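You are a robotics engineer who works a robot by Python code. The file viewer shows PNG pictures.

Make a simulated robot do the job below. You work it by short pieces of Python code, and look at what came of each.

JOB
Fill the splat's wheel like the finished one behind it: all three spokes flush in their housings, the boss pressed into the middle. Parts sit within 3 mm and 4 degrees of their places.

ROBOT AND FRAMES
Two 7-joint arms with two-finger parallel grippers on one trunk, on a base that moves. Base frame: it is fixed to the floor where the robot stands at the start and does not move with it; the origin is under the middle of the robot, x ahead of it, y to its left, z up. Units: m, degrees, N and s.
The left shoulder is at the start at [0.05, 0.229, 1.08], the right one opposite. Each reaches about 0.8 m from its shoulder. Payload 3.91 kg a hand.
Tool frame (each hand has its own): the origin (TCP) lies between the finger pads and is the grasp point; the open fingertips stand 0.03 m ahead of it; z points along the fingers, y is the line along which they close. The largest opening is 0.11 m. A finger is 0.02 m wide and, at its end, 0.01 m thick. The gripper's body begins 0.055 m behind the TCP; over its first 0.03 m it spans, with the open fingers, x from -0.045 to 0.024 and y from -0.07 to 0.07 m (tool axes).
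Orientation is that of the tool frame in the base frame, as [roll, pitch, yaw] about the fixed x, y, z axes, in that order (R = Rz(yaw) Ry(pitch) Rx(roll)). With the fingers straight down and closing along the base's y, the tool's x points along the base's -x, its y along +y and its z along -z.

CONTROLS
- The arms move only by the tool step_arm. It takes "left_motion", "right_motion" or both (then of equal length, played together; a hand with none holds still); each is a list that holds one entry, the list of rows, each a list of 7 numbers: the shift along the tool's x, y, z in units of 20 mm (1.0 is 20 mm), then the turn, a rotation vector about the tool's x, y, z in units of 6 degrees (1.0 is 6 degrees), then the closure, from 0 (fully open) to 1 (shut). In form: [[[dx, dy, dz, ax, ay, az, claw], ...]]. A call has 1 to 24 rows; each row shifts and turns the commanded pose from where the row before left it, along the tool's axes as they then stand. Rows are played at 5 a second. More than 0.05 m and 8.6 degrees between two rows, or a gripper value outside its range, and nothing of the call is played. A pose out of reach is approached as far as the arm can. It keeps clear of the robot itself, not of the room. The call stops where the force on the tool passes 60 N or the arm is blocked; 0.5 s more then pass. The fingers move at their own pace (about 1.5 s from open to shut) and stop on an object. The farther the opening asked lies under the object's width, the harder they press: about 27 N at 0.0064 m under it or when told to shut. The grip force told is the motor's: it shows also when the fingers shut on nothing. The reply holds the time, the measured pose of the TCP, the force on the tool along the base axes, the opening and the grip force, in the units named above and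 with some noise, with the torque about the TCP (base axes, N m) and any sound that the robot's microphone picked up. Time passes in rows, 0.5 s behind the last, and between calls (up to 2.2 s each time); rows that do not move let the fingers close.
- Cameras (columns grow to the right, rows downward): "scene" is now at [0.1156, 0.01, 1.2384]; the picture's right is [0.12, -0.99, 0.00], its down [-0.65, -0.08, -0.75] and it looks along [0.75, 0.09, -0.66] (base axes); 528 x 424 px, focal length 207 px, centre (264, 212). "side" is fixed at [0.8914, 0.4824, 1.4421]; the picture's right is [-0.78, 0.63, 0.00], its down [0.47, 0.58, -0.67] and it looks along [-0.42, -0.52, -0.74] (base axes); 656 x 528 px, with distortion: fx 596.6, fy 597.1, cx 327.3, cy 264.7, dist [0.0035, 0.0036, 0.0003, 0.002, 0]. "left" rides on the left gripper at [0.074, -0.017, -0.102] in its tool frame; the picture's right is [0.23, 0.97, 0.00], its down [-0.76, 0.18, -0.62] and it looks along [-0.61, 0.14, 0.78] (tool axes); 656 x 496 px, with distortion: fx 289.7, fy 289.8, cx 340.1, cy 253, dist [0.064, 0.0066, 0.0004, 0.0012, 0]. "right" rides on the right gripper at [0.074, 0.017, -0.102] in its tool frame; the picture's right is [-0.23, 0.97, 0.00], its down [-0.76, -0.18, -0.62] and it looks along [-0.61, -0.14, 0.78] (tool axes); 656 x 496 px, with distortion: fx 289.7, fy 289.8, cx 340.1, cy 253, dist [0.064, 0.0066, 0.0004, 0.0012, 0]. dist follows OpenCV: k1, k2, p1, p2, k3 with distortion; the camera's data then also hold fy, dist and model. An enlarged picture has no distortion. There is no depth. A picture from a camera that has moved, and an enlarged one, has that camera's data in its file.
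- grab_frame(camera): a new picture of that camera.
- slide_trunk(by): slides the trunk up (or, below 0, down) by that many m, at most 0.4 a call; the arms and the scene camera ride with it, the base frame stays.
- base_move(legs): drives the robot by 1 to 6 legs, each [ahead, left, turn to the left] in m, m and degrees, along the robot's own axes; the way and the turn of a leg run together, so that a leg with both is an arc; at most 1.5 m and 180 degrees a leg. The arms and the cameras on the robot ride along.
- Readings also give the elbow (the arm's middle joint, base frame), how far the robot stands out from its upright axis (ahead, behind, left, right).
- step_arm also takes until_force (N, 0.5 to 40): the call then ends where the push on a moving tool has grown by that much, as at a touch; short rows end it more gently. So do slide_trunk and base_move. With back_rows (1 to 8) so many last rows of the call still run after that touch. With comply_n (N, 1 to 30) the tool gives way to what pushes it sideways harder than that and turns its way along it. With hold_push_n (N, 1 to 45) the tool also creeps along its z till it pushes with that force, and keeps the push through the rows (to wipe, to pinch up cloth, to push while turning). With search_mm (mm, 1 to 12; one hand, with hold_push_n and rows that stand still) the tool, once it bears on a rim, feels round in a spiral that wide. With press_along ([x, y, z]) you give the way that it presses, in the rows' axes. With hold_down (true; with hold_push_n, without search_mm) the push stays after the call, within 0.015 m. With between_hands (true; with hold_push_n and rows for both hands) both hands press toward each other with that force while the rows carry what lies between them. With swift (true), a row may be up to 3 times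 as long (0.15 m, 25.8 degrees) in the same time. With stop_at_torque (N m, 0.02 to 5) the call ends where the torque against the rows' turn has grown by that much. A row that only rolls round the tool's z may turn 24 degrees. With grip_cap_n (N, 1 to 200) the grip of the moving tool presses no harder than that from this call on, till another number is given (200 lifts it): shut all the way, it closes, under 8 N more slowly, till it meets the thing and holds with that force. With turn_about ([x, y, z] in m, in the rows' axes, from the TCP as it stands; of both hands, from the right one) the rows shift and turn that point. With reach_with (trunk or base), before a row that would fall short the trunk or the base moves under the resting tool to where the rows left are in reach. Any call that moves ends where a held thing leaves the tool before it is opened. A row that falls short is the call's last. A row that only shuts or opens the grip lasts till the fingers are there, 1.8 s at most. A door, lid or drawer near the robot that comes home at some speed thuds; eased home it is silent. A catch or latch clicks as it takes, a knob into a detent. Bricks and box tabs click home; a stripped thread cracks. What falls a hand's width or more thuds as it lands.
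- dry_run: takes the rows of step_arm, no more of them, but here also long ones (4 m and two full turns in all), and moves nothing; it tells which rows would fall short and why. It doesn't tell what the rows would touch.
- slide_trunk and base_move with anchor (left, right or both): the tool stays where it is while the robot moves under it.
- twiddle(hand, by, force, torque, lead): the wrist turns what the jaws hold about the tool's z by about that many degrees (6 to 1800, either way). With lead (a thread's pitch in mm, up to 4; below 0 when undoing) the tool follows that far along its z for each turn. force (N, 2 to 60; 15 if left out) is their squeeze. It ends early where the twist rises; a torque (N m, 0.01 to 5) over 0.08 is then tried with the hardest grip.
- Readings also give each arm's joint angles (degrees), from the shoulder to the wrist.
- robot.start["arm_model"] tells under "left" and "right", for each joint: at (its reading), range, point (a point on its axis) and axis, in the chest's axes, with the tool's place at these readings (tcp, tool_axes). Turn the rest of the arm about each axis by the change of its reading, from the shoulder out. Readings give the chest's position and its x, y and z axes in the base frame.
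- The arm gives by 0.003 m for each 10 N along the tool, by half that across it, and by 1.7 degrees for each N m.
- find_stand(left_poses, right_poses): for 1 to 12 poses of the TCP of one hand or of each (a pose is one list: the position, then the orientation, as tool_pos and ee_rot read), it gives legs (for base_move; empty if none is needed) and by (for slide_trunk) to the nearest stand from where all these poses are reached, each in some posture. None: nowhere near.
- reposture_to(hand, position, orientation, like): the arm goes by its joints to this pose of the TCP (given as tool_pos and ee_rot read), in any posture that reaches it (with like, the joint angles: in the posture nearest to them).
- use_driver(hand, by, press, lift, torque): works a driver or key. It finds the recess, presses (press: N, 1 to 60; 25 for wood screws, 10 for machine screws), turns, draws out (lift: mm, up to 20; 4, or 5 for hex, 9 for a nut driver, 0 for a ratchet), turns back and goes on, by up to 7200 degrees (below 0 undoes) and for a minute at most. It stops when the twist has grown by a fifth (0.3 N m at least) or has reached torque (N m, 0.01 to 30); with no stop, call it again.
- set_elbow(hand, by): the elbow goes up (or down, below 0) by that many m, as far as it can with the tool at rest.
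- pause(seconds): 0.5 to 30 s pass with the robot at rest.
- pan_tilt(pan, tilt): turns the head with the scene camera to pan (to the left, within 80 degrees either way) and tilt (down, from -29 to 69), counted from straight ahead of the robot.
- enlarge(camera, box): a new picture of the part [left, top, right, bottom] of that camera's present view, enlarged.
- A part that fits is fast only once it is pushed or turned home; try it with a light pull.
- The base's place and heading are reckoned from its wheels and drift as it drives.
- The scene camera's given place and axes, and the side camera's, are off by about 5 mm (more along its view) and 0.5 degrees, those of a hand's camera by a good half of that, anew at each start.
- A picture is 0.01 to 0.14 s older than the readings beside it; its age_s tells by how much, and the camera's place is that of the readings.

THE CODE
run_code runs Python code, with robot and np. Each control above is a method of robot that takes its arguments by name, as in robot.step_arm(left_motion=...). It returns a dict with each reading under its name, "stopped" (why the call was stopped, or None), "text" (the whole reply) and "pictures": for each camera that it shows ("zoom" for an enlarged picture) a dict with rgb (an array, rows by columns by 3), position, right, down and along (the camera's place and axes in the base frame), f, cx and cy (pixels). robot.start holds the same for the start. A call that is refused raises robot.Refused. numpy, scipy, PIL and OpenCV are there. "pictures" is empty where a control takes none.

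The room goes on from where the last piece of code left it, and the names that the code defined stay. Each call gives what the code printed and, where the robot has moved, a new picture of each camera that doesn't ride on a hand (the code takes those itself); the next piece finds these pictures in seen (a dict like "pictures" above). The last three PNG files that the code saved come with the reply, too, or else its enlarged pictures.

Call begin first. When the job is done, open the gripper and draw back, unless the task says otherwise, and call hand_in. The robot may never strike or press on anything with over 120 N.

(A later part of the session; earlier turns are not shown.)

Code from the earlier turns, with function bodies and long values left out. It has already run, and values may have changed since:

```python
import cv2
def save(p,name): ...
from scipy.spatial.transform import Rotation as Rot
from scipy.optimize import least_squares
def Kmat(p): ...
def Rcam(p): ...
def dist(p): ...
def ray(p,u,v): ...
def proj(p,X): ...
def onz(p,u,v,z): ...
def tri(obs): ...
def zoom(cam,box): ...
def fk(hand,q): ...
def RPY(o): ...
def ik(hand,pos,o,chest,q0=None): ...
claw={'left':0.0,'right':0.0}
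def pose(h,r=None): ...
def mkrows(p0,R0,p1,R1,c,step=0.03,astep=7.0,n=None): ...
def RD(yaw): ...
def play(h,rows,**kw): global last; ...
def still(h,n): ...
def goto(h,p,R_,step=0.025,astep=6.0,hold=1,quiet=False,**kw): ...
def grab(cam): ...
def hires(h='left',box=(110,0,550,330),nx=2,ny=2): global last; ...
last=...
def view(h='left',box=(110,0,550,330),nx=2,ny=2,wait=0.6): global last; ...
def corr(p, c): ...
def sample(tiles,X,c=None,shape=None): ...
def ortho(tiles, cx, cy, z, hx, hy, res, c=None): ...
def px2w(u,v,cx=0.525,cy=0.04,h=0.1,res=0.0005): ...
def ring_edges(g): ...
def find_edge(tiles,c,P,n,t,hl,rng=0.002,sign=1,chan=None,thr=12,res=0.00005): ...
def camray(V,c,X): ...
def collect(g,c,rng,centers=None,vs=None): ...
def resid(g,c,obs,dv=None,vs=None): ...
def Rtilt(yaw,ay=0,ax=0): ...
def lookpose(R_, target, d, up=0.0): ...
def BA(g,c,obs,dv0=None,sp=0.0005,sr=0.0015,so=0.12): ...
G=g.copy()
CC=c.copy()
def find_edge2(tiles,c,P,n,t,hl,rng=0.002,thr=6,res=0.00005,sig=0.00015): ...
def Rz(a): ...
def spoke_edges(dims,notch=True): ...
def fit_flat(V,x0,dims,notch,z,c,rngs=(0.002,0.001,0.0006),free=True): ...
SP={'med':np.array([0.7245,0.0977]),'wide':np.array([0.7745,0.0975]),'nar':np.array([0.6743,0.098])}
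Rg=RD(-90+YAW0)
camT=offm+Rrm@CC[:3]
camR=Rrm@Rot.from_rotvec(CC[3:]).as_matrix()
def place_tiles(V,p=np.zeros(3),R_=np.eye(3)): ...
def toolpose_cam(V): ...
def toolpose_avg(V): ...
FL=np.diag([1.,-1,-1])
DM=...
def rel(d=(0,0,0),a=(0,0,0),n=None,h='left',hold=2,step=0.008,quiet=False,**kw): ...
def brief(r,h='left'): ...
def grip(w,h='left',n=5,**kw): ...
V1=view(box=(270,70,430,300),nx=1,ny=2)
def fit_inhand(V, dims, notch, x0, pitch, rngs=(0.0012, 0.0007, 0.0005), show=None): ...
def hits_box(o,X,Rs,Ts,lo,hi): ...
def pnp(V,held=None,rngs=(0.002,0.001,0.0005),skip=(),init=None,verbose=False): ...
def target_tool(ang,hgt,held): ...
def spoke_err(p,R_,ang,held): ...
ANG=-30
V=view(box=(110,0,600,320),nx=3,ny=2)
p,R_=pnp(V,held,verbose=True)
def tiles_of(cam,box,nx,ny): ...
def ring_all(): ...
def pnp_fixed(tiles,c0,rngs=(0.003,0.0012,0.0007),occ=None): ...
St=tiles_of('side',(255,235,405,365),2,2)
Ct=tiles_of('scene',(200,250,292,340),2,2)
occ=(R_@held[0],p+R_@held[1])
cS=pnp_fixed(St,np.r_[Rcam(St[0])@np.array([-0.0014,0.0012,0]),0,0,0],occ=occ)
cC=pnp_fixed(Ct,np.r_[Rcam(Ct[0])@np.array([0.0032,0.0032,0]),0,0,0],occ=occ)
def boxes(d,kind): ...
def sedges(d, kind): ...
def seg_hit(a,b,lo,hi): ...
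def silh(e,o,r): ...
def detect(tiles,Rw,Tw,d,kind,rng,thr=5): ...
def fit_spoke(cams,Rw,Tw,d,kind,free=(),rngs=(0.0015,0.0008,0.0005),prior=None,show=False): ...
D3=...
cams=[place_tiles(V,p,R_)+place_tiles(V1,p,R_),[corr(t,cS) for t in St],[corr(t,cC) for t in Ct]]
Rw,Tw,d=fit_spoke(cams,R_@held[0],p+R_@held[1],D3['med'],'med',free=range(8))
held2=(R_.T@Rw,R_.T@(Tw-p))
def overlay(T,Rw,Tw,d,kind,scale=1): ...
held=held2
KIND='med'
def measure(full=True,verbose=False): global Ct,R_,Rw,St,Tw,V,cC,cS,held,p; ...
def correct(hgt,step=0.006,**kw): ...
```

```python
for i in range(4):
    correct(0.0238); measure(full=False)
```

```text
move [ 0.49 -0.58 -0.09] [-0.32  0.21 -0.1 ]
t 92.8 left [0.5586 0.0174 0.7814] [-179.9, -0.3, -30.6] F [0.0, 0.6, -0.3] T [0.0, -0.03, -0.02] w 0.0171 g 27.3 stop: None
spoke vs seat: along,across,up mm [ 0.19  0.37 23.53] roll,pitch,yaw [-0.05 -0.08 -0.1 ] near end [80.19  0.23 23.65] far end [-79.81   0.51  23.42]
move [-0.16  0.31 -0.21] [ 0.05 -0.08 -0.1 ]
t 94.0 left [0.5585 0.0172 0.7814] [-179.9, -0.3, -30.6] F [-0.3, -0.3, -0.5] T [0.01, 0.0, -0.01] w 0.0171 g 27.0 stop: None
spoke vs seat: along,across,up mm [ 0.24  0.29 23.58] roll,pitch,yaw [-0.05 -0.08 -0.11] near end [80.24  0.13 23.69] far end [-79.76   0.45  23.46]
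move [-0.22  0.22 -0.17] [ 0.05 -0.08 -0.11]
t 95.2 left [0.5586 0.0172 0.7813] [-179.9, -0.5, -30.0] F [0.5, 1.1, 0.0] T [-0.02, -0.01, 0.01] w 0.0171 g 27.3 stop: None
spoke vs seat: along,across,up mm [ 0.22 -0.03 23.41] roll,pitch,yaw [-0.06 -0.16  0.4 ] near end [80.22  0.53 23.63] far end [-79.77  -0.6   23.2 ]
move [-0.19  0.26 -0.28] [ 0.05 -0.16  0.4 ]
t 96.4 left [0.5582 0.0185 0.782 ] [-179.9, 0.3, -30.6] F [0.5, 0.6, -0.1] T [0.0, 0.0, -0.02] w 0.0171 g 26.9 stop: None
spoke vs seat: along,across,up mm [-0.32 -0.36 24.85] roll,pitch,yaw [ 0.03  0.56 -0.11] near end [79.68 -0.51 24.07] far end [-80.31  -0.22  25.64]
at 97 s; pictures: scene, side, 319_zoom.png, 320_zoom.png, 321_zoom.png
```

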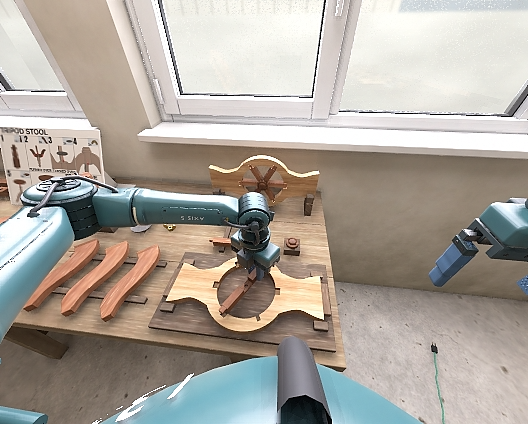

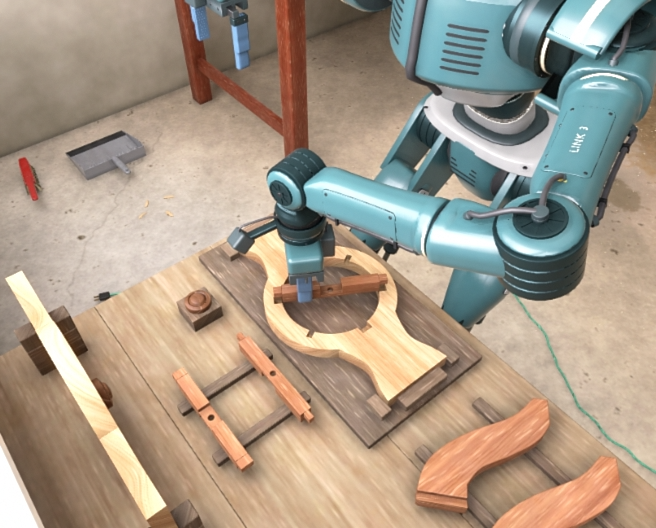

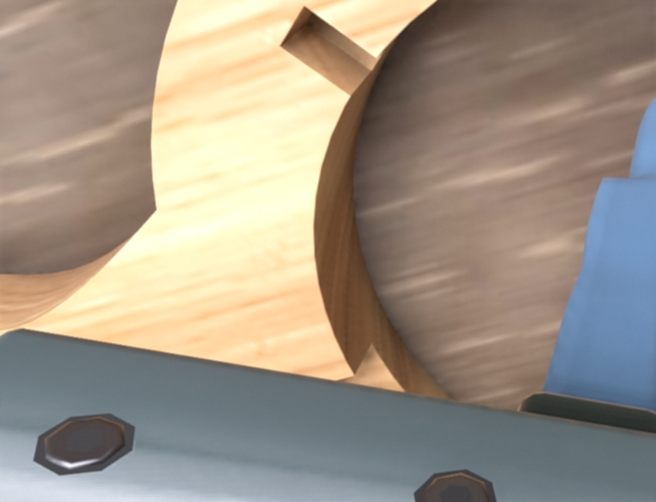

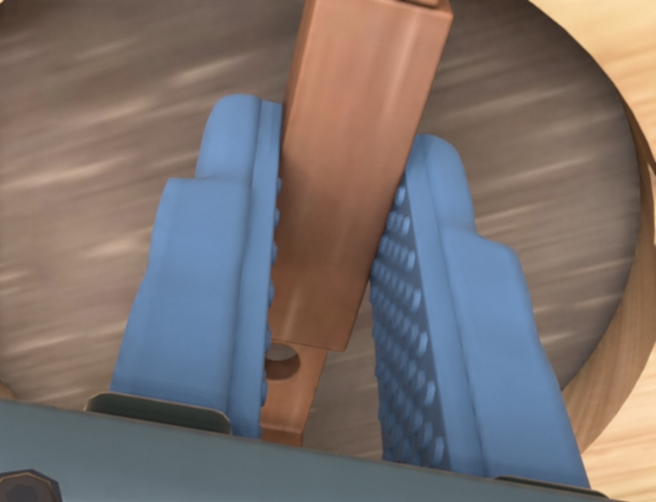

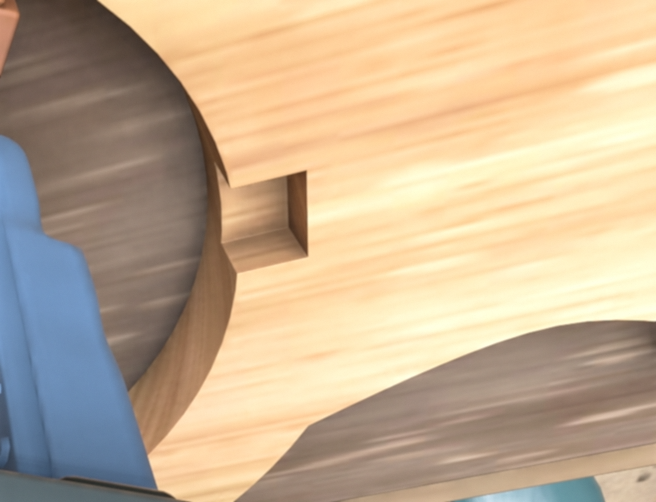

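```python
rel([0,0,-0.006])
def camnow():
    f=grab('left'); q=corr(f,CC); Rn=Rcam(q).T@camR.T; return q['position']-Rn@camT,Rn
pa,Ra=camnow()
def probe(d,a):
    r=rel(d,a,quiet=True); pb,Rb=camnow()
    print(np.array(d)*1000,a,'->',np.round(Ra.T@(pb-pa)*1000,2),np.round(np.degrees(Rot.from_matrix(Ra.T@Rb).as_rotvec()),2),r['left_joint angles'],r['chest position'])
for i in range(10): probe([0,0,0],[0,0,0.12])
for i in range(10): probe([0,0,0],[0,0,-0.12])
for i in range(8): probe([0.0002,0,0],[0,0,0])
for i in range(8): probe([-0.0002,0,0],[0,0,0])
```

```text
t 97.6 left [0.5582 0.0186 0.7875] [-179.8, 0.3, -30.5] F [-0.2, 0.5, -0.8] T [0.0, -0.03, -0.01] w 0.0171 g 26.3 stop: None
[0 0 0] [0, 0, 0.12] -> [0.11 0.21 0.1 ] [-0.03  0.01  0.01] [80.2, 26.9, -96.8, 102.6, -101.0, 81.5, 46.7] [0.1436, -0.0492, 1.0794]
[0 0 0] [0, 0, 0.12] -> [0.16 0.28 0.1 ] [-0.03  0.01  0.02] [80.2, 26.9, -96.8, 102.6, -101.0, 81.5, 46.7] [0.1436, -0.0492, 1.0794]
[0 0 0] [0, 0, 0.12] -> [-0.48 -0.55 -0.59] [0.03 0.07 0.58] [80.2, 26.9, -96.8, 102.6, -101.0, 81.4, 46.2] [0.1436, -0.0492, 1.0794]
[0 0 0] [0, 0, 0.12] -> [-0.52 -0.64 -0.58] [0.03 0.08 0.58] [80.2, 26.9, -96.8, 102.7, -101.0, 81.4, 46.2] [0.1436, -0.0492, 1.0794]
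[0 0 0] [0, 0, 0.12] -> [-0.52 -0.64 -0.58] [0.03 0.08 0.58] [80.2, 26.9, -96.8, 102.7, -101.0, 81.4, 46.2] [0.1436, -0.0492, 1.0794]
[0 0 0] [0, 0, 0.12] -> [-0.47 -0.56 -0.58] [0.03 0.08 0.58] [80.2, 26.9, -96.8, 102.7, -101.0, 81.4, 46.2] [0.1436, -0.0492, 1.0794]
[0 0 0] [0, 0, 0.12] -> [-0.47 -0.56 -0.58] [0.03 0.08 0.58] [80.2, 26.9, -96.8, 102.7, -101.0, 81.4, 46.2] [0.1436, -0.0492, 1.0794]
[0 0 0] [0, 0, 0.12] -> [-0.29  0.01  1.29] [ 0.09 -0.02  1.01] [80.2, 26.9, -96.8, 102.7, -101.0, 81.4, 45.7] [0.1436, -0.0492, 1.0794]
[0 0 0] [0, 0, 0.12] -> [-0.34 -0.07  1.29] [ 0.09 -0.02  1.01] [80.2, 26.9, -96.8, 102.7, -101.0, 81.4, 45.7] [0.1436, -0.0492, 1.0794]
[0 0 0] [0, 0, 0.12] -> [-0.34 -0.07  1.29] [ 0.09 -0.03  1.01] [80.2, 26.9, -96.8, 102.7, -101.0, 81.4, 45.7] [0.1436, -0.0492, 1.0794]
[0 0 0] [0, 0, -0.12] -> [-0.29  0.01  1.29] [ 0.09 -0.02  1.01] [80.2, 26.9, -96.8, 102.7, -101.0, 81.4, 45.7] [0.1436, -0.0492, 1.0794]
[0 0 0] [0, 0, -0.12] -> [-0.29  0.01  1.29] [ 0.09 -0.03  1.01] [80.2, 26.9, -96.8, 102.7, -101.0, 81.4, 45.7] [0.1436, -0.0492, 1.0794]
[0 0 0] [0, 0, -0.12] -> [-0.29  0.01  1.29] [ 0.09 -0.03  1.01] [80.2, 26.9, -96.8, 102.7, -101.0, 81.4, 45.7] [0.1436, -0.0492, 1.0794]
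[0 0 0] [0, 0, -0.12] -> [-0.29  0.01  1.29] [ 0.09 -0.02  1.01] [80.2, 26.9, -96.8, 102.7, -101.0, 81.4, 45.7] [0.1436, -0.0492, 1.0794]
[0 0 0] [0, 0, -0.12] -> [-0.19 -1.33 -1.14] [0.12 0.09 0.66] [80.2, 26.9, -96.8, 102.7, -101.1, 81.4, 46.2] [0.1436, -0.0492, 1.0794]
[0 0 0] [0, 0, -0.12] -> [-0.19 -1.31 -1.15] [0.12 0.09 0.64] [80.2, 26.9, -96.8, 102.7, -101.1, 81.4, 46.2] [0.1436, -0.0492, 1.0794]
[0 0 0] [0, 0, -0.12] -> [-0.19 -1.32 -1.14] [0.12 0.09 0.64] [80.2, 26.9, -96.8, 102.7, -101.1, 81.4, 46.2] [0.1436, -0.0492, 1.0794]
[0 0 0] [0, 0, -0.12] -> [ 0.03 -0.65 -1.13] [0.06 0.04 0.62] [80.3, 26.9, -96.7, 102.7, -101.0, 81.5, 46.2] [0.1436, -0.0492, 1.0794]
[0 0 0] [0, 0, -0.12] -> [-1.33  0.23 -1.49] [ 0.05  0.14 -0.06] [80.2, 26.9, -96.7, 102.7, -101.0, 81.5, 46.7] [0.1436, -0.0492, 1.0794]
[0 0 0] [0, 0, -0.12] -> [-1.35  0.22 -1.41] [ 0.05  0.13 -0.05] [80.2, 26.9, -96.7, 102.7, -101.0, 81.5, 46.7] [0.1436, -0.0492, 1.0794]
[0.2 0.  0. ] [0, 0, 0] -> [-1.3   0.3  -1.41] [ 0.05  0.13 -0.05] [80.2, 26.9, -96.7, 102.7, -101.0, 81.5, 46.7] [0.1436, -0.0492, 1.0794]
[0.2 0.  0. ] [0, 0, 0] -> [-1.3   0.29 -1.4 ] [ 0.05  0.14 -0.04] [80.2, 26.9, -96.7, 102.7, -101.0, 81.5, 46.7] [0.1436, -0.0492, 1.0794]
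[0.2 0.  0. ] [0, 0, 0] -> [ 0.46  0.08 -1.41] [0.13 0.12 0.16] [80.2, 26.8, -96.7, 102.5, -101.0, 81.5, 46.6] [0.1436, -0.0492, 1.0794]
[0.2 0.  0. ] [0, 0, 0] -> [ 0.42  0.1  -1.24] [0.12 0.1  0.15] [80.2, 26.8, -96.7, 102.5, -101.0, 81.5, 46.6] [0.1436, -0.0492, 1.0794]
[0.2 0.  0. ] [0, 0, 0] -> [ 0.43  0.09 -1.24] [0.12 0.1  0.16] [80.2, 26.8, -96.7, 102.5, -101.0, 81.5, 46.6] [0.1436, -0.0492, 1.0794]
[0.2 0.  0. ] [0, 0, 0] -> [ 0.27  1.01 -1.24] [0.15 0.09 0.11] [80.2, 26.6, -96.7, 102.3, -101.0, 81.5, 46.5] [0.1436, -0.0492, 1.0794]
[0.2 0.  0. ] [0, 0, 0] -> [ 0.18  0.54 -1.15] [0.14 0.09 0.08] [80.2, 26.7, -96.7, 102.3, -101.0, 81.4, 46.5] [0.1436, -0.0492, 1.0794]
[0.2 0.  0. ] [0, 0, 0] -> [ 0.81 -0.   -1.34] [0.14 0.02 0.15] [80.2, 26.7, -96.7, 102.3, -101.0, 81.4, 46.5] [0.1436, -0.0492, 1.0794]
[-0.2  0.   0. ] [0, 0, 0] -> [ 0.87  0.07 -1.34] [0.14 0.02 0.15] [80.2, 26.7, -96.7, 102.3, -101.0, 81.4, 46.5] [0.1436, -0.0492, 1.0794]
[-0.2  0.   0. ] [0, 0, 0] -> [ 0.87  0.07 -1.34] [0.14 0.02 0.15] [80.2, 26.7, -96.7, 102.3, -101.0, 81.4, 46.5] [0.1436, -0.0492, 1.0794]
[-0.2  0.   0. ] [0, 0, 0] -> [ 0.86  0.07 -1.34] [0.14 0.02 0.15] [80.2, 26.7, -96.7, 102.3, -101.0, 81.4, 46.5] [0.1436, -0.0492, 1.0794]
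[-0.2  0.   0. ] [0, 0, 0] -> [ 0.87  0.07 -1.34] [0.14 0.02 0.15] [80.2, 26.7, -96.7, 102.3, -101.0, 81.4, 46.5] [0.1436, -0.0492, 1.0794]
[-0.2  0.   0. ] [0, 0, 0] -> [ 0.87  0.07 -1.34] [0.14 0.02 0.15] [80.2, 26.7, -96.7, 102.3, -101.0, 81.4, 46.5] [0.1436, -0.0492, 1.0794]
[-0.2  0.   0. ] [0, 0, 0] -> [ 0.22 -0.14 -2.  ] [0.17 0.11 0.1 ] [80.2, 26.9, -96.7, 102.6, -101.1, 81.4, 46.6] [0.1436, -0.0492, 1.0794]
[-0.2  0.   0. ] [0, 0, 0] -> [ 0.27 -0.07 -2.01] [0.17 0.11 0.12] [80.2, 26.9, -96.7, 102.6, -101.1, 81.4, 46.6] [0.1436, -0.0492, 1.0794]
[-0.2  0.   0. ] [0, 0, 0] -> [ 0.32 -0.   -2.  ] [0.17 0.11 0.13] [80.2, 26.9, -96.7, 102.6, -101.1, 81.4, 46.6] [0.1436, -0.0492, 1.0794]
at 123 s; pictures: scene, side
```

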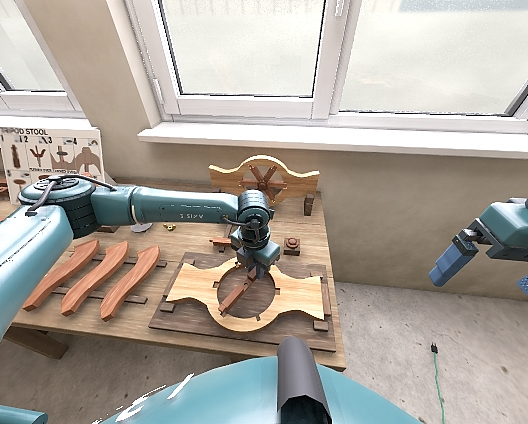

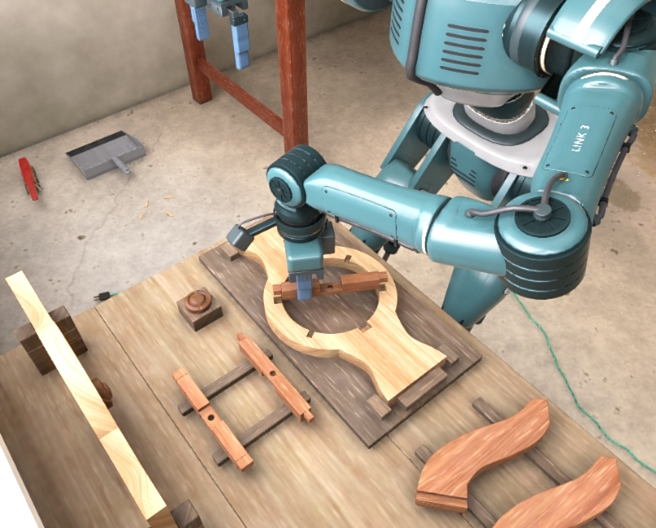

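```python
def compose(p,R_,d,a): return p+R_@np.array(d),R_@Rot.from_rotvec(np.radians(a)).as_matrix()
def blend(pa,Ra,pb,Rb,k): return pa+(pb-pa)*k, Ra@Rot.from_rotvec(Rot.from_matrix(Ra.T@Rb).as_rotvec()*k).as_matrix()
def aim(hgt,off=(0,0),dyaw=0,dpitch=0,step=0.006,quiet=False,**kw):
    global pc,Rc
    Rw_=Rz(np.radians(ANG)+G[3]); Tw_=G[:3]+Rw_@np.array([off[0],off[1],hgt]); Rw_=Rw_@Rot.from_euler('yz',[dpitch,dyaw],degrees=True).as_matrix()
    Rt=Rw_@held[0].T; pt=Tw_-Rt@held[1]
    d=Rc.T@(pt-pc); a=np.degrees(Rot.from_matrix(Rc.T@Rt).as_rotvec())
    r=rel(d,a,step=step,quiet=quiet,**kw); pc,Rc=pt,Rt; return r
def upd(k,full=False):
    global pc,Rc
    out=measure(full=full); pc,Rc=blend(pc,Rc,p,R_,k); return out
pc,Rc=pose('left'); upd(1)
aim(0.045,quiet=True); upd(0.5)
aim(0.035,quiet=True); upd(0.33)
aim(0.028,quiet=True); upd(0.25)
aim(0.0235,quiet=True); upd(0.25)
```

```text
spoke vs seat: along,across,up mm [ 0.    0.1  30.65] roll,pitch,yaw [ 0.05  0.5  -0.12] near end [80.   -0.08 29.96] far end [-80.     0.27  31.35]
spoke vs seat: along,across,up mm [-0.34  0.17 44.94] roll,pitch,yaw [-0.05 -0.21 -0.12] near end [79.66  0.   45.24] far end [-80.34   0.34  44.65]
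spoke vs seat: along,across,up mm [ 0.18 -0.58 35.39] roll,pitch,yaw [-0.05 -0.2  -0.13] near end [80.17 -0.76 35.68] far end [-79.82  -0.41  35.11]
spoke vs seat: along,across,up mm [ 0.29 -0.47 28.07] roll,pitch,yaw [-0.04 -0.19 -0.14] near end [80.29 -0.67 28.34] far end [-79.71  -0.28  27.8 ]
spoke vs seat: along,across,up mm [ 0.13 -0.15 23.03] roll,pitch,yaw [-0.04 -0.22 -0.13] near end [80.13 -0.33 23.33] far end [-79.86   0.04  22.73]
at 129 s; pictures: scene, side, 439_zoom.png, 440_zoom.png, 441_zoom.png
```

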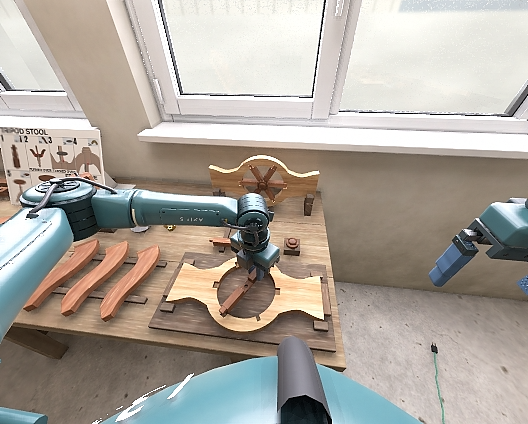

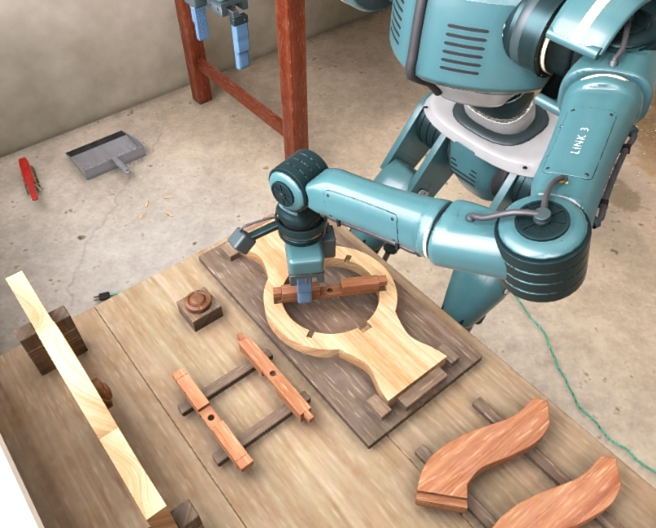

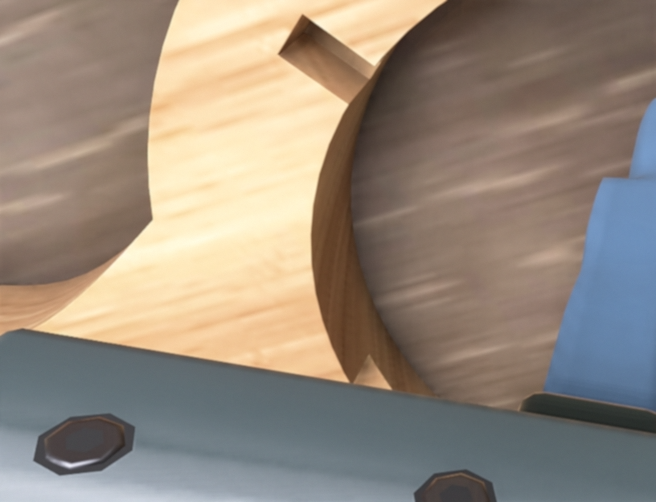

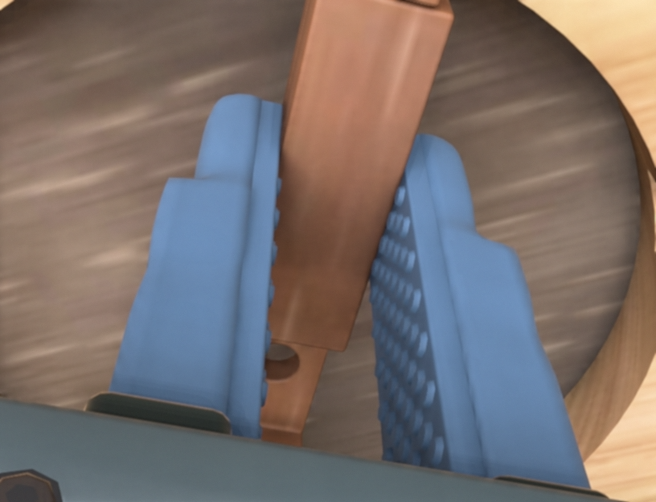

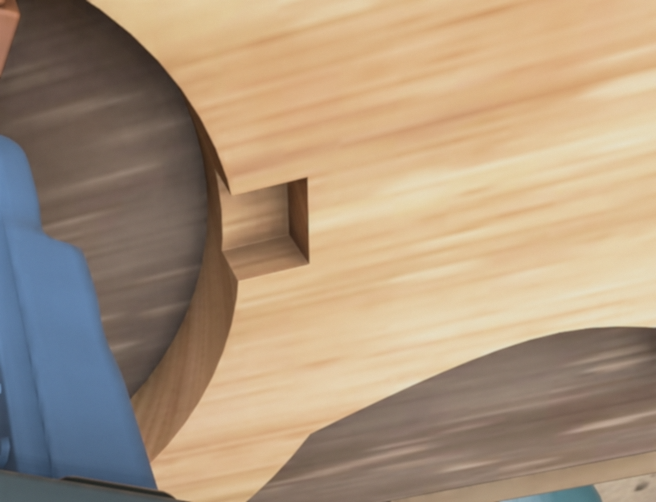

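```python
_measure=measure
def measure(full=True,verbose=False):
    out=_measure(full,verbose); save(V['full'],'a.png'); return out
r=aim(0.0125,step=0.002,until_force=4); upd(0.25,full=True)
save(zoom('side',[268,250,398,330]),'b.png')
```

```text
t 130.8 left [0.5583 0.0177 0.7702] [-179.9, -0.6, -30.1] F [-0.1, 0.5, -0.9] T [-0.02, -0.02, 0.03] w 0.0171 g 26.7 stop: None
n 54 med 0.04054936175976364 [-1.526  -1.545  -9.7882] [-0.05    0.1655 -0.026 ]
n 52 med 0.04498669235967578 [-0.9109 -2.148   0.2261] [ 0.0649 -0.0677  0.2494]
edges [10, 29, 21] med 0.044 p90 0.131 dims [73.9  86.65 17.9  12.9  16.7  21.45 10.5   0.7 ] sd [0.02 0.03 0.03 1.96 0.57 0.3 ]
in hand [-40.61  -0.39  14.  ] [-0.01  0.34  0.02]
spoke vs seat: along,across,up mm [ 0.01 -0.59 12.78] roll,pitch,yaw [ 0.07 -0.22  0.18] near end [80.01 -0.34 13.09] far end [-79.98  -0.84  12.47]
at 131 s; pictures: scene, side, a.png, b.png
```

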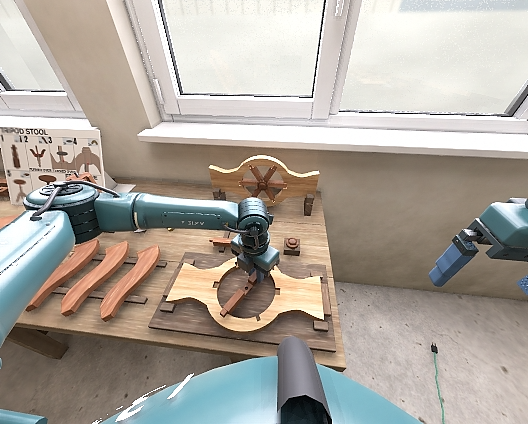

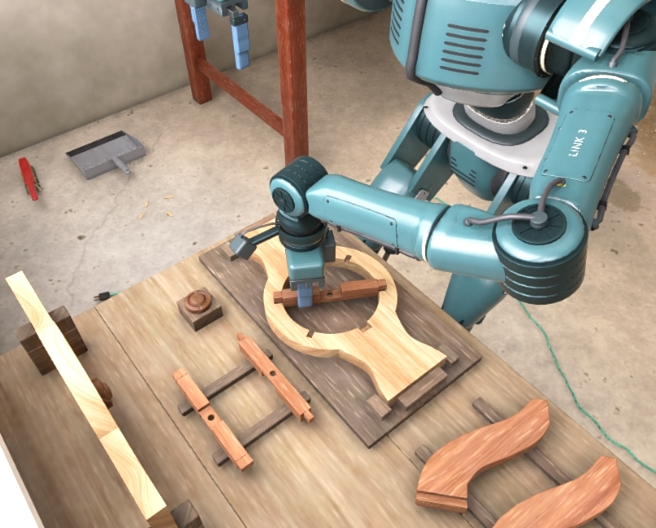

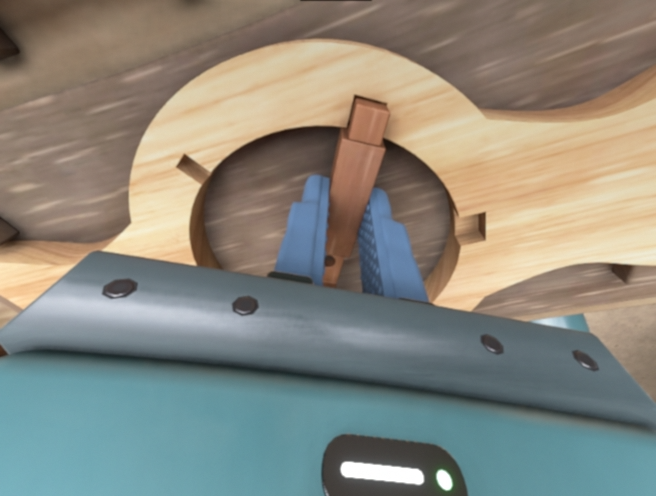

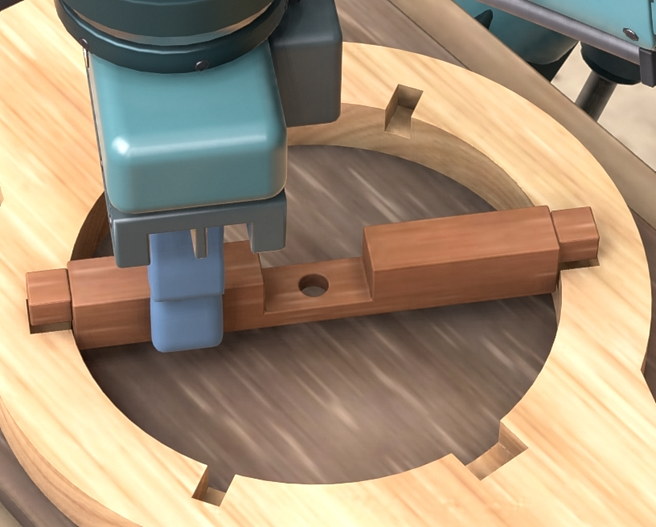

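```python
def trim(hgt,tol=0.22,n=5,k=0.6):
    for i in range(n):
        r=aim(hgt,quiet=True,step=0.002,until_force=4)
        if r['stopped']: brief(r); return False
        Ts,Rs=upd(k)
        e=max(abs((Ts+Rs[:,0]*0.08)[1]),abs((Ts-Rs[:,0]*0.08)[1]),abs(Ts[0])*0.8)*1000
        if e<tol: return True
    return False
print(trim(0.0118))
```

```text
spoke vs seat: along,across,up mm [ 0.35  0.03 11.72] roll,pitch,yaw [ 0.07 -0.21  0.18] near end [80.35  0.28 12.01] far end [-79.65  -0.22  11.43]
spoke vs seat: along,across,up mm [ 0.33  0.06 11.71] roll,pitch,yaw [ 0.07 -0.21  0.19] near end [80.33  0.32 12.01] far end [-79.67  -0.2   11.41]
spoke vs seat: along,across,up mm [-0.34 -0.36 11.87] roll,pitch,yaw [-0.25  0.18  0.2 ] near end [79.66 -0.09 11.62] far end [-80.34  -0.64  12.11]
spoke vs seat: along,across,up mm [-0.22 -0.11 12.02] roll,pitch,yaw [ 0.17  0.46 -0.31] near end [79.78 -0.55 11.37] far end [-80.22   0.33  12.67]
spoke vs seat: along,across,up mm [ 0.27  0.56 11.44] roll,pitch,yaw [ 0.06 -0.21 -0.3 ] near end [80.27  0.14 11.73] far end [-79.72   0.98  11.15]
False
at 138 s; pictures: scene, side, a.png
```

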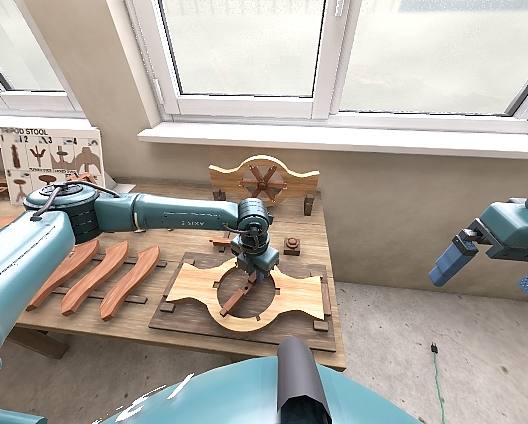

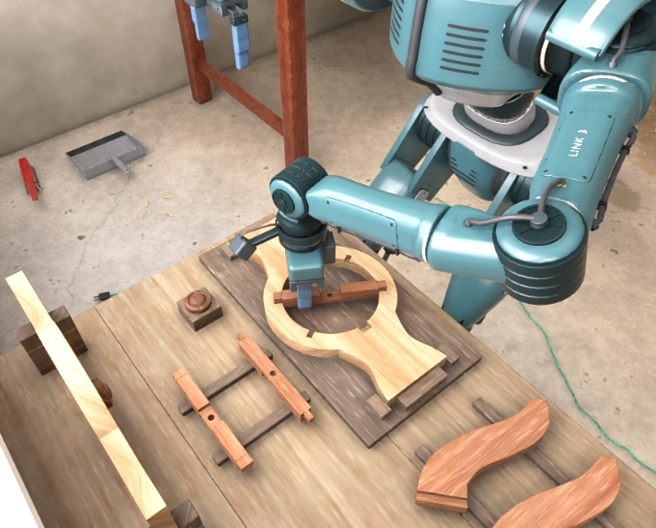

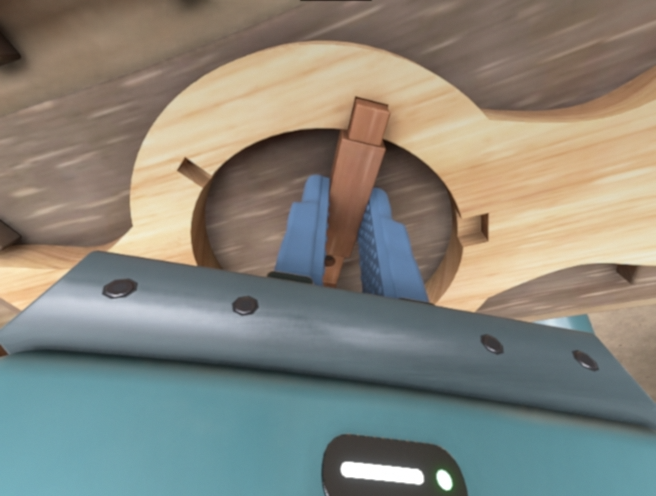

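```python
r=aim(0.0118,quiet=True); upd(0.2)
r=aim(0.006,step=0.001,until_force=4); upd(0.2,full=True)
save(zoom('side',[268,250,398,330]),'b.png')
```

```text
spoke vs seat: along,across,up mm [ 0.27  0.19 11.3 ] roll,pitch,yaw [ 0.06 -0.26  0.2 ] near end [80.27  0.47 11.66] far end [-79.72  -0.09  10.94]
t 140.8 left [0.5588 0.0198 0.7626] [179.9, -0.1, -30.0] F [-0.3, -0.1, 0.1] T [-0.04, -0.02, -0.03] w 0.0171 g 27.6 stop: None
n 57 med 0.0443429314935627 [-1.6767 -1.4196 -9.6683] [-0.0425  0.1768 -0.0276]
n 51 med 0.05017911392806421 [-0.7363 -2.1627  0.2215] [ 0.0631 -0.079   0.2755]
edges [10, 27, 23] med 0.04 p90 0.144 dims [73.9  86.65 17.9  12.9  16.7  21.45 10.5   0.7 ] sd [0.03 0.03 0.03 1.98 0.58 0.31]
in hand [-40.64  -0.39  14.03] [ 0.05  0.3  -0.01]
spoke vs seat: along,across,up mm [-0.38 -0.12  5.67] roll,pitch,yaw [-0.15  0.05  0.15] near end [79.62  0.1   5.6 ] far end [-80.38  -0.33   5.74]
at 141 s; pictures: scene, side, a.png, b.png
```

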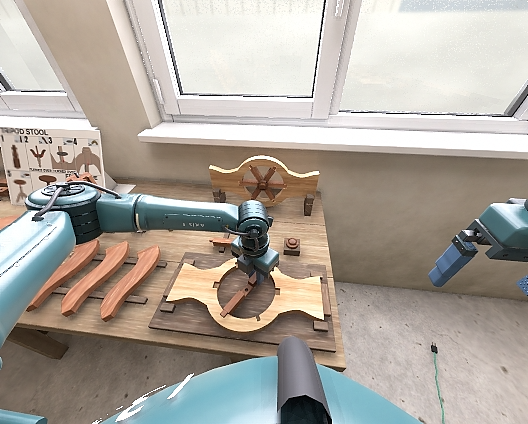

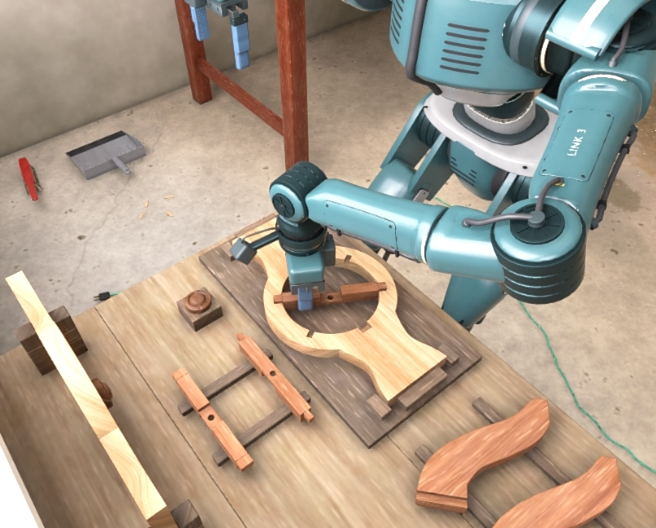

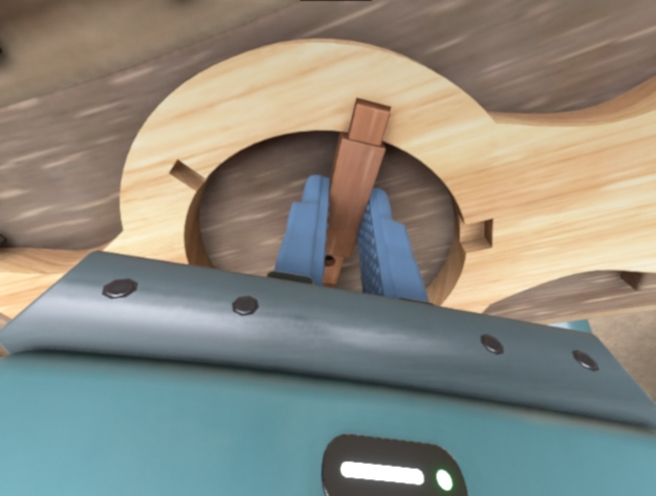

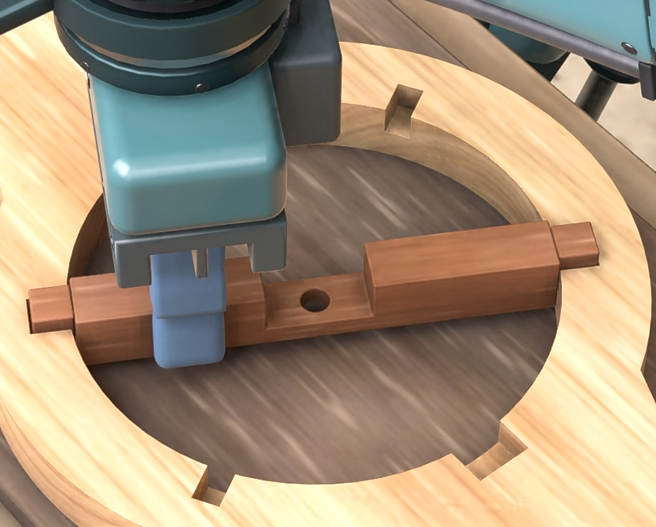

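```python
r=aim(-0.003,step=0.001,until_force=6); upd(0.2,full=True); brief(last)
save(zoom('side',[268,250,398,330]),'b.png')
```

```text
t 143.8 left [0.5587 0.0183 0.7581] [179.9, -0.2, -30.1] F [0.5, 0.5, 0.4] T [0.01, -0.03, -0.02] w 0.0171 g 26.7 stop: stopped in row 10 (left hand): the force on the tool changed by as much as was asked; the commanded pose now lies on the row's line, as far along as the tool got
    ["stopped in row 10 (left hand): the force on the tool changed by as much as was asked; the commanded pose now lies on the row's line, as far along as the tool got"]
n 57 med 0.04404832327544766 [-1.6228 -1.43   -9.6491] [-0.0434  0.1736 -0.0275]
n 52 med 0.046825213874813906 [-0.9339 -1.8787  0.1087] [ 0.0911 -0.0642  0.2543]
edges [7, 22, 20] med 0.041 p90 0.215 dims [73.9  86.65 17.9  12.9  16.7  21.45 10.5   0.7 ] sd [0.04 0.03 0.03 2.04 0.7  0.36]
in hand [-40.54  -0.39  14.18] [-0.    0.32 -0.  ]
spoke vs seat: along,across,up mm [ 0.25 -0.14  0.03] roll,pitch,yaw [-0.17  0.03  0.11] near end [80.25  0.02 -0.01] far end [-79.75  -0.29   0.08]
t 144.4 left [0.5587 0.0183 0.7581] [179.9, -0.2, -30.1] F [0.6, 0.0, 0.6] T [0.02, -0.06, -0.02] w 0.0171 g 27.0 stop: None
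at 144 s; pictures: scene, side, a.png, b.png
```

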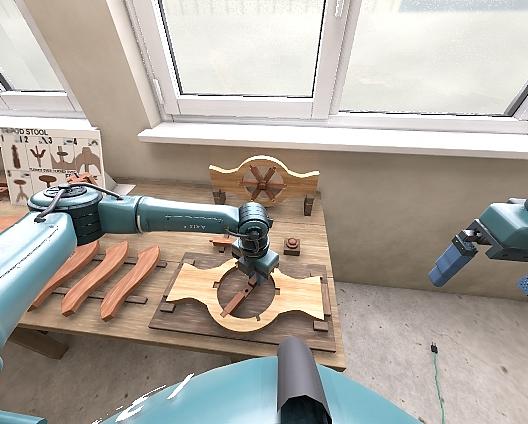

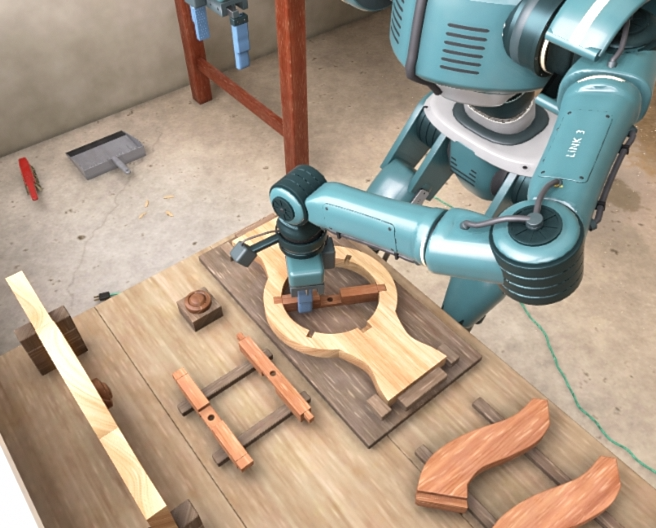

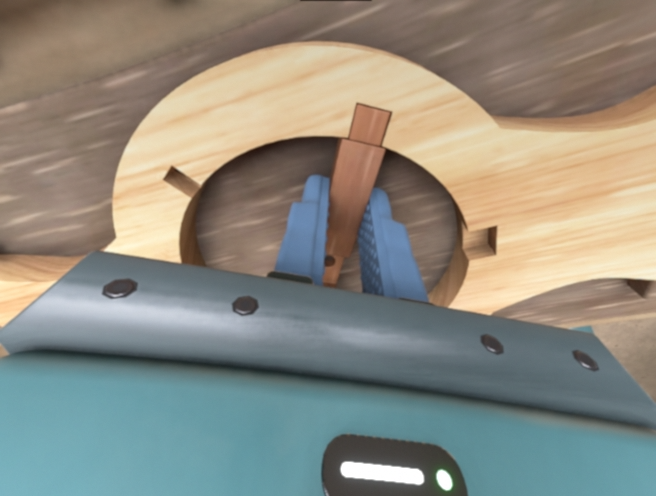

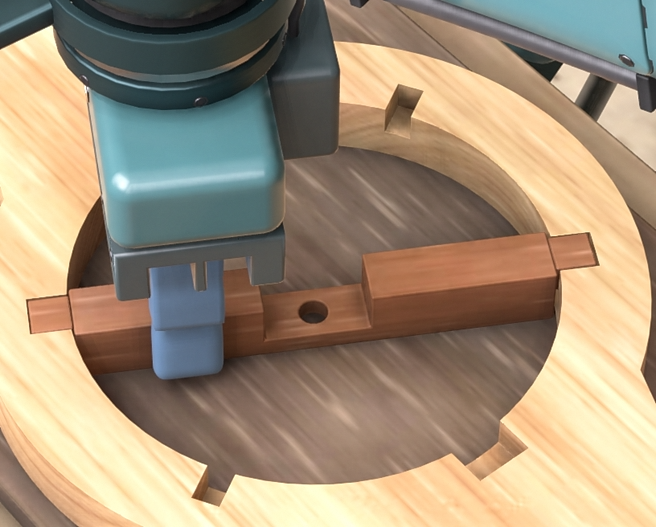

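```python
grip(0.03,n=4); rel([0,0,-0.06],step=0.01)
Sf=corr(grab('side'),cS); Z=corr(zoom('side',[60,350,160,430]),cS); save(Z,'b.png')
for uv,z in [((22,272),0.88),((112,425),0.92),((113,398),0.822)]: print(uv,onz(Sf,*uv,z))
claw['left']=1-0.038/0.11
pg=np.r_[SP['wide'],0]+Rg[:,0]*0.042
goto('left',[0.73,pg[1],0.83],Rg)
goto('left',[0.75,pg[1],0.795],Rg,step=0.01,until_force=5)
save(grab('left'),'a.png'); save(zoom('side',[60,230,300,430]),'c.png')
```

```text
t 145.5 left [0.5587 0.0184 0.7582] [179.9, -0.2, -30.1] F [0.3, -0.1, 0.4] T [0.03, -0.02, 0.0] w 0.03 g 0.1 stop: None
t 147.4 left [0.5583 0.0178 0.8166] [179.9, -0.2, -30.0] F [-0.7, -0.1, -0.1] T [0.01, 0.0, -0.02] w 0.03 g 0.0 stop: None
(22, 272) [ 0.8795 -0.1495  0.88  ]
(112, 425) [0.8848 0.1447 0.92  ]
(113, 398) [0.8665 0.0504 0.822 ]
t 150.0 left [0.7308 0.0554 0.83  ] [179.8, -0.1, -90.6] F [0.7, -0.1, 0.9] T [-0.03, -0.01, -0.02] w 0.038 g 0.1 stop: None
t 152.0 left [0.7488 0.0567 0.7947] [-179.6, 0.0, -89.9] F [0.4, 0.2, 0.6] T [0.04, 0.0, 0.03] w 0.038 g 0.0 stop: None
at 152 s; pictures: scene, side, b.png, a.png, c.png
```

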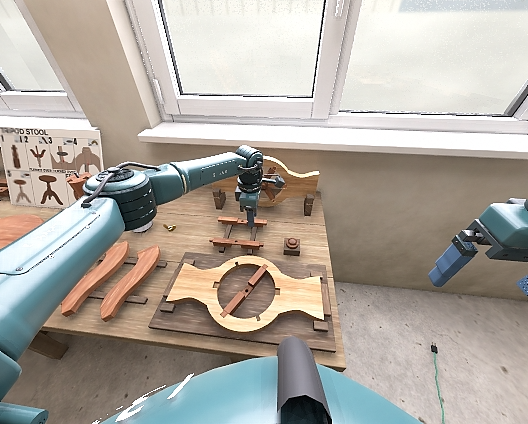

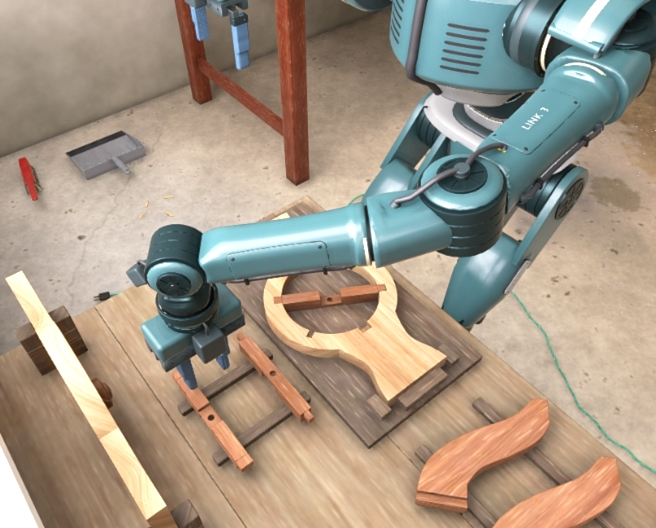

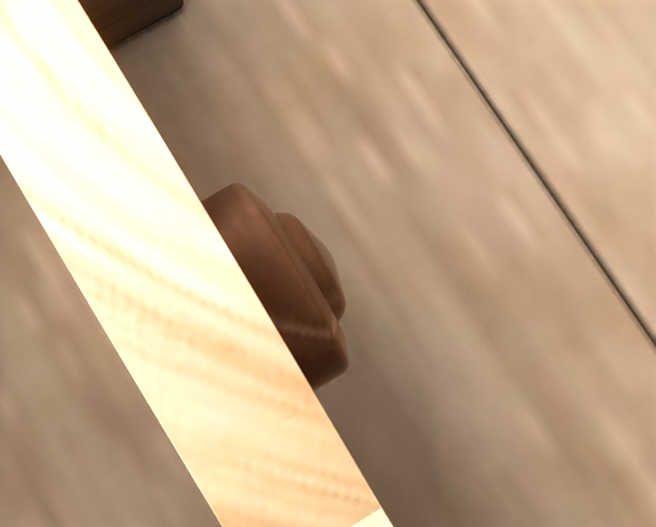

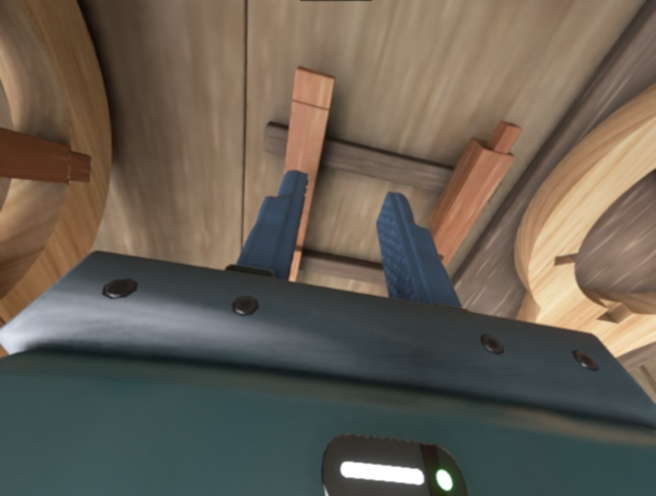

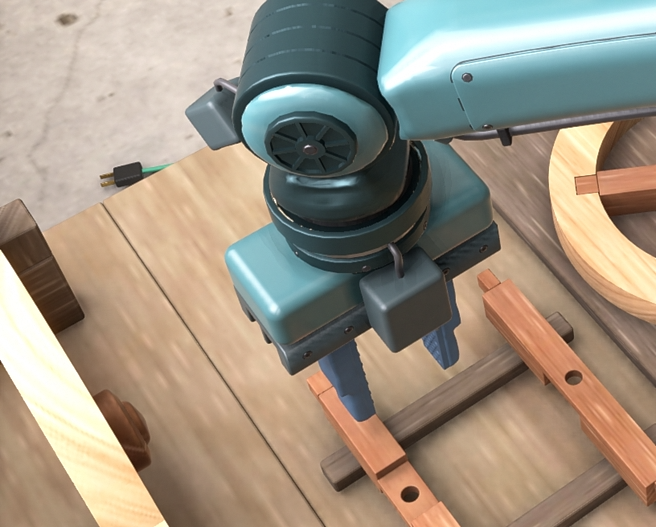

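```python
def spoke_in_tool(kind,z=0.7425):
    V=view(box=(240,0,440,300),nx=1,ny=2,wait=0.5)
    x,n,m=fit_flat(V,np.r_[SP[kind],np.pi/2+G[3]],DM[kind],kind!='nar',z,CC,free=False,rngs=(0.0025,0.001,0.0006))
    p,R_=toolpose_cam(V); c=R_.T@(np.r_[x[:2],z]-p); e=Rot.from_matrix(R_).as_euler('xyz',degrees=True)
    print(x[:2],round(np.degrees(x[2]),2),n,round(m,3),'centre in tool',c*1000,'tool',p,e); save(V['full'],'a.png')
    return c,e,V
goto('left',[pg[0],pg[1],0.785],Rg,step=0.008,until_force=5)
cc,e,_=spoke_in_tool('wide')
r=rel([cc[0]+0.042,cc[1],cc[2]-0.015],until_force=5)
cc,e,_=spoke_in_tool('wide'); save(zoom('side',[60,230,300,430]),'c.png')
```

```text
t 153.7 left [0.7763 0.055  0.785 ] [179.8, -0.1, -90.4] F [0.1, 0.8, 0.3] T [-0.02, 0.01, -0.01] w 0.038 g 0.1 stop: None
[0.7741 0.0975] 89.81 19 0.045 centre in tool [-42.632    1.4172  43.274 ] tool [0.7754 0.055  0.7858] [179.7998  -0.0685 -90.429 ]
t 155.9 left [0.773  0.0565 0.7573] [179.8, -0.1, -90.5] F [0.8, 0.1, 0.3] T [-0.01, 0.0, -0.02] w 0.038 g 0.0 stop: None
[0.7735 0.098 ] 89.81 13 0.036 centre in tool [-41.5186  -0.3779  14.0299] tool [0.7728 0.0564 0.7566] [179.8408  -0.0318 -90.5243]
at 156 s; pictures: scene, side, a.png, c.png
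```

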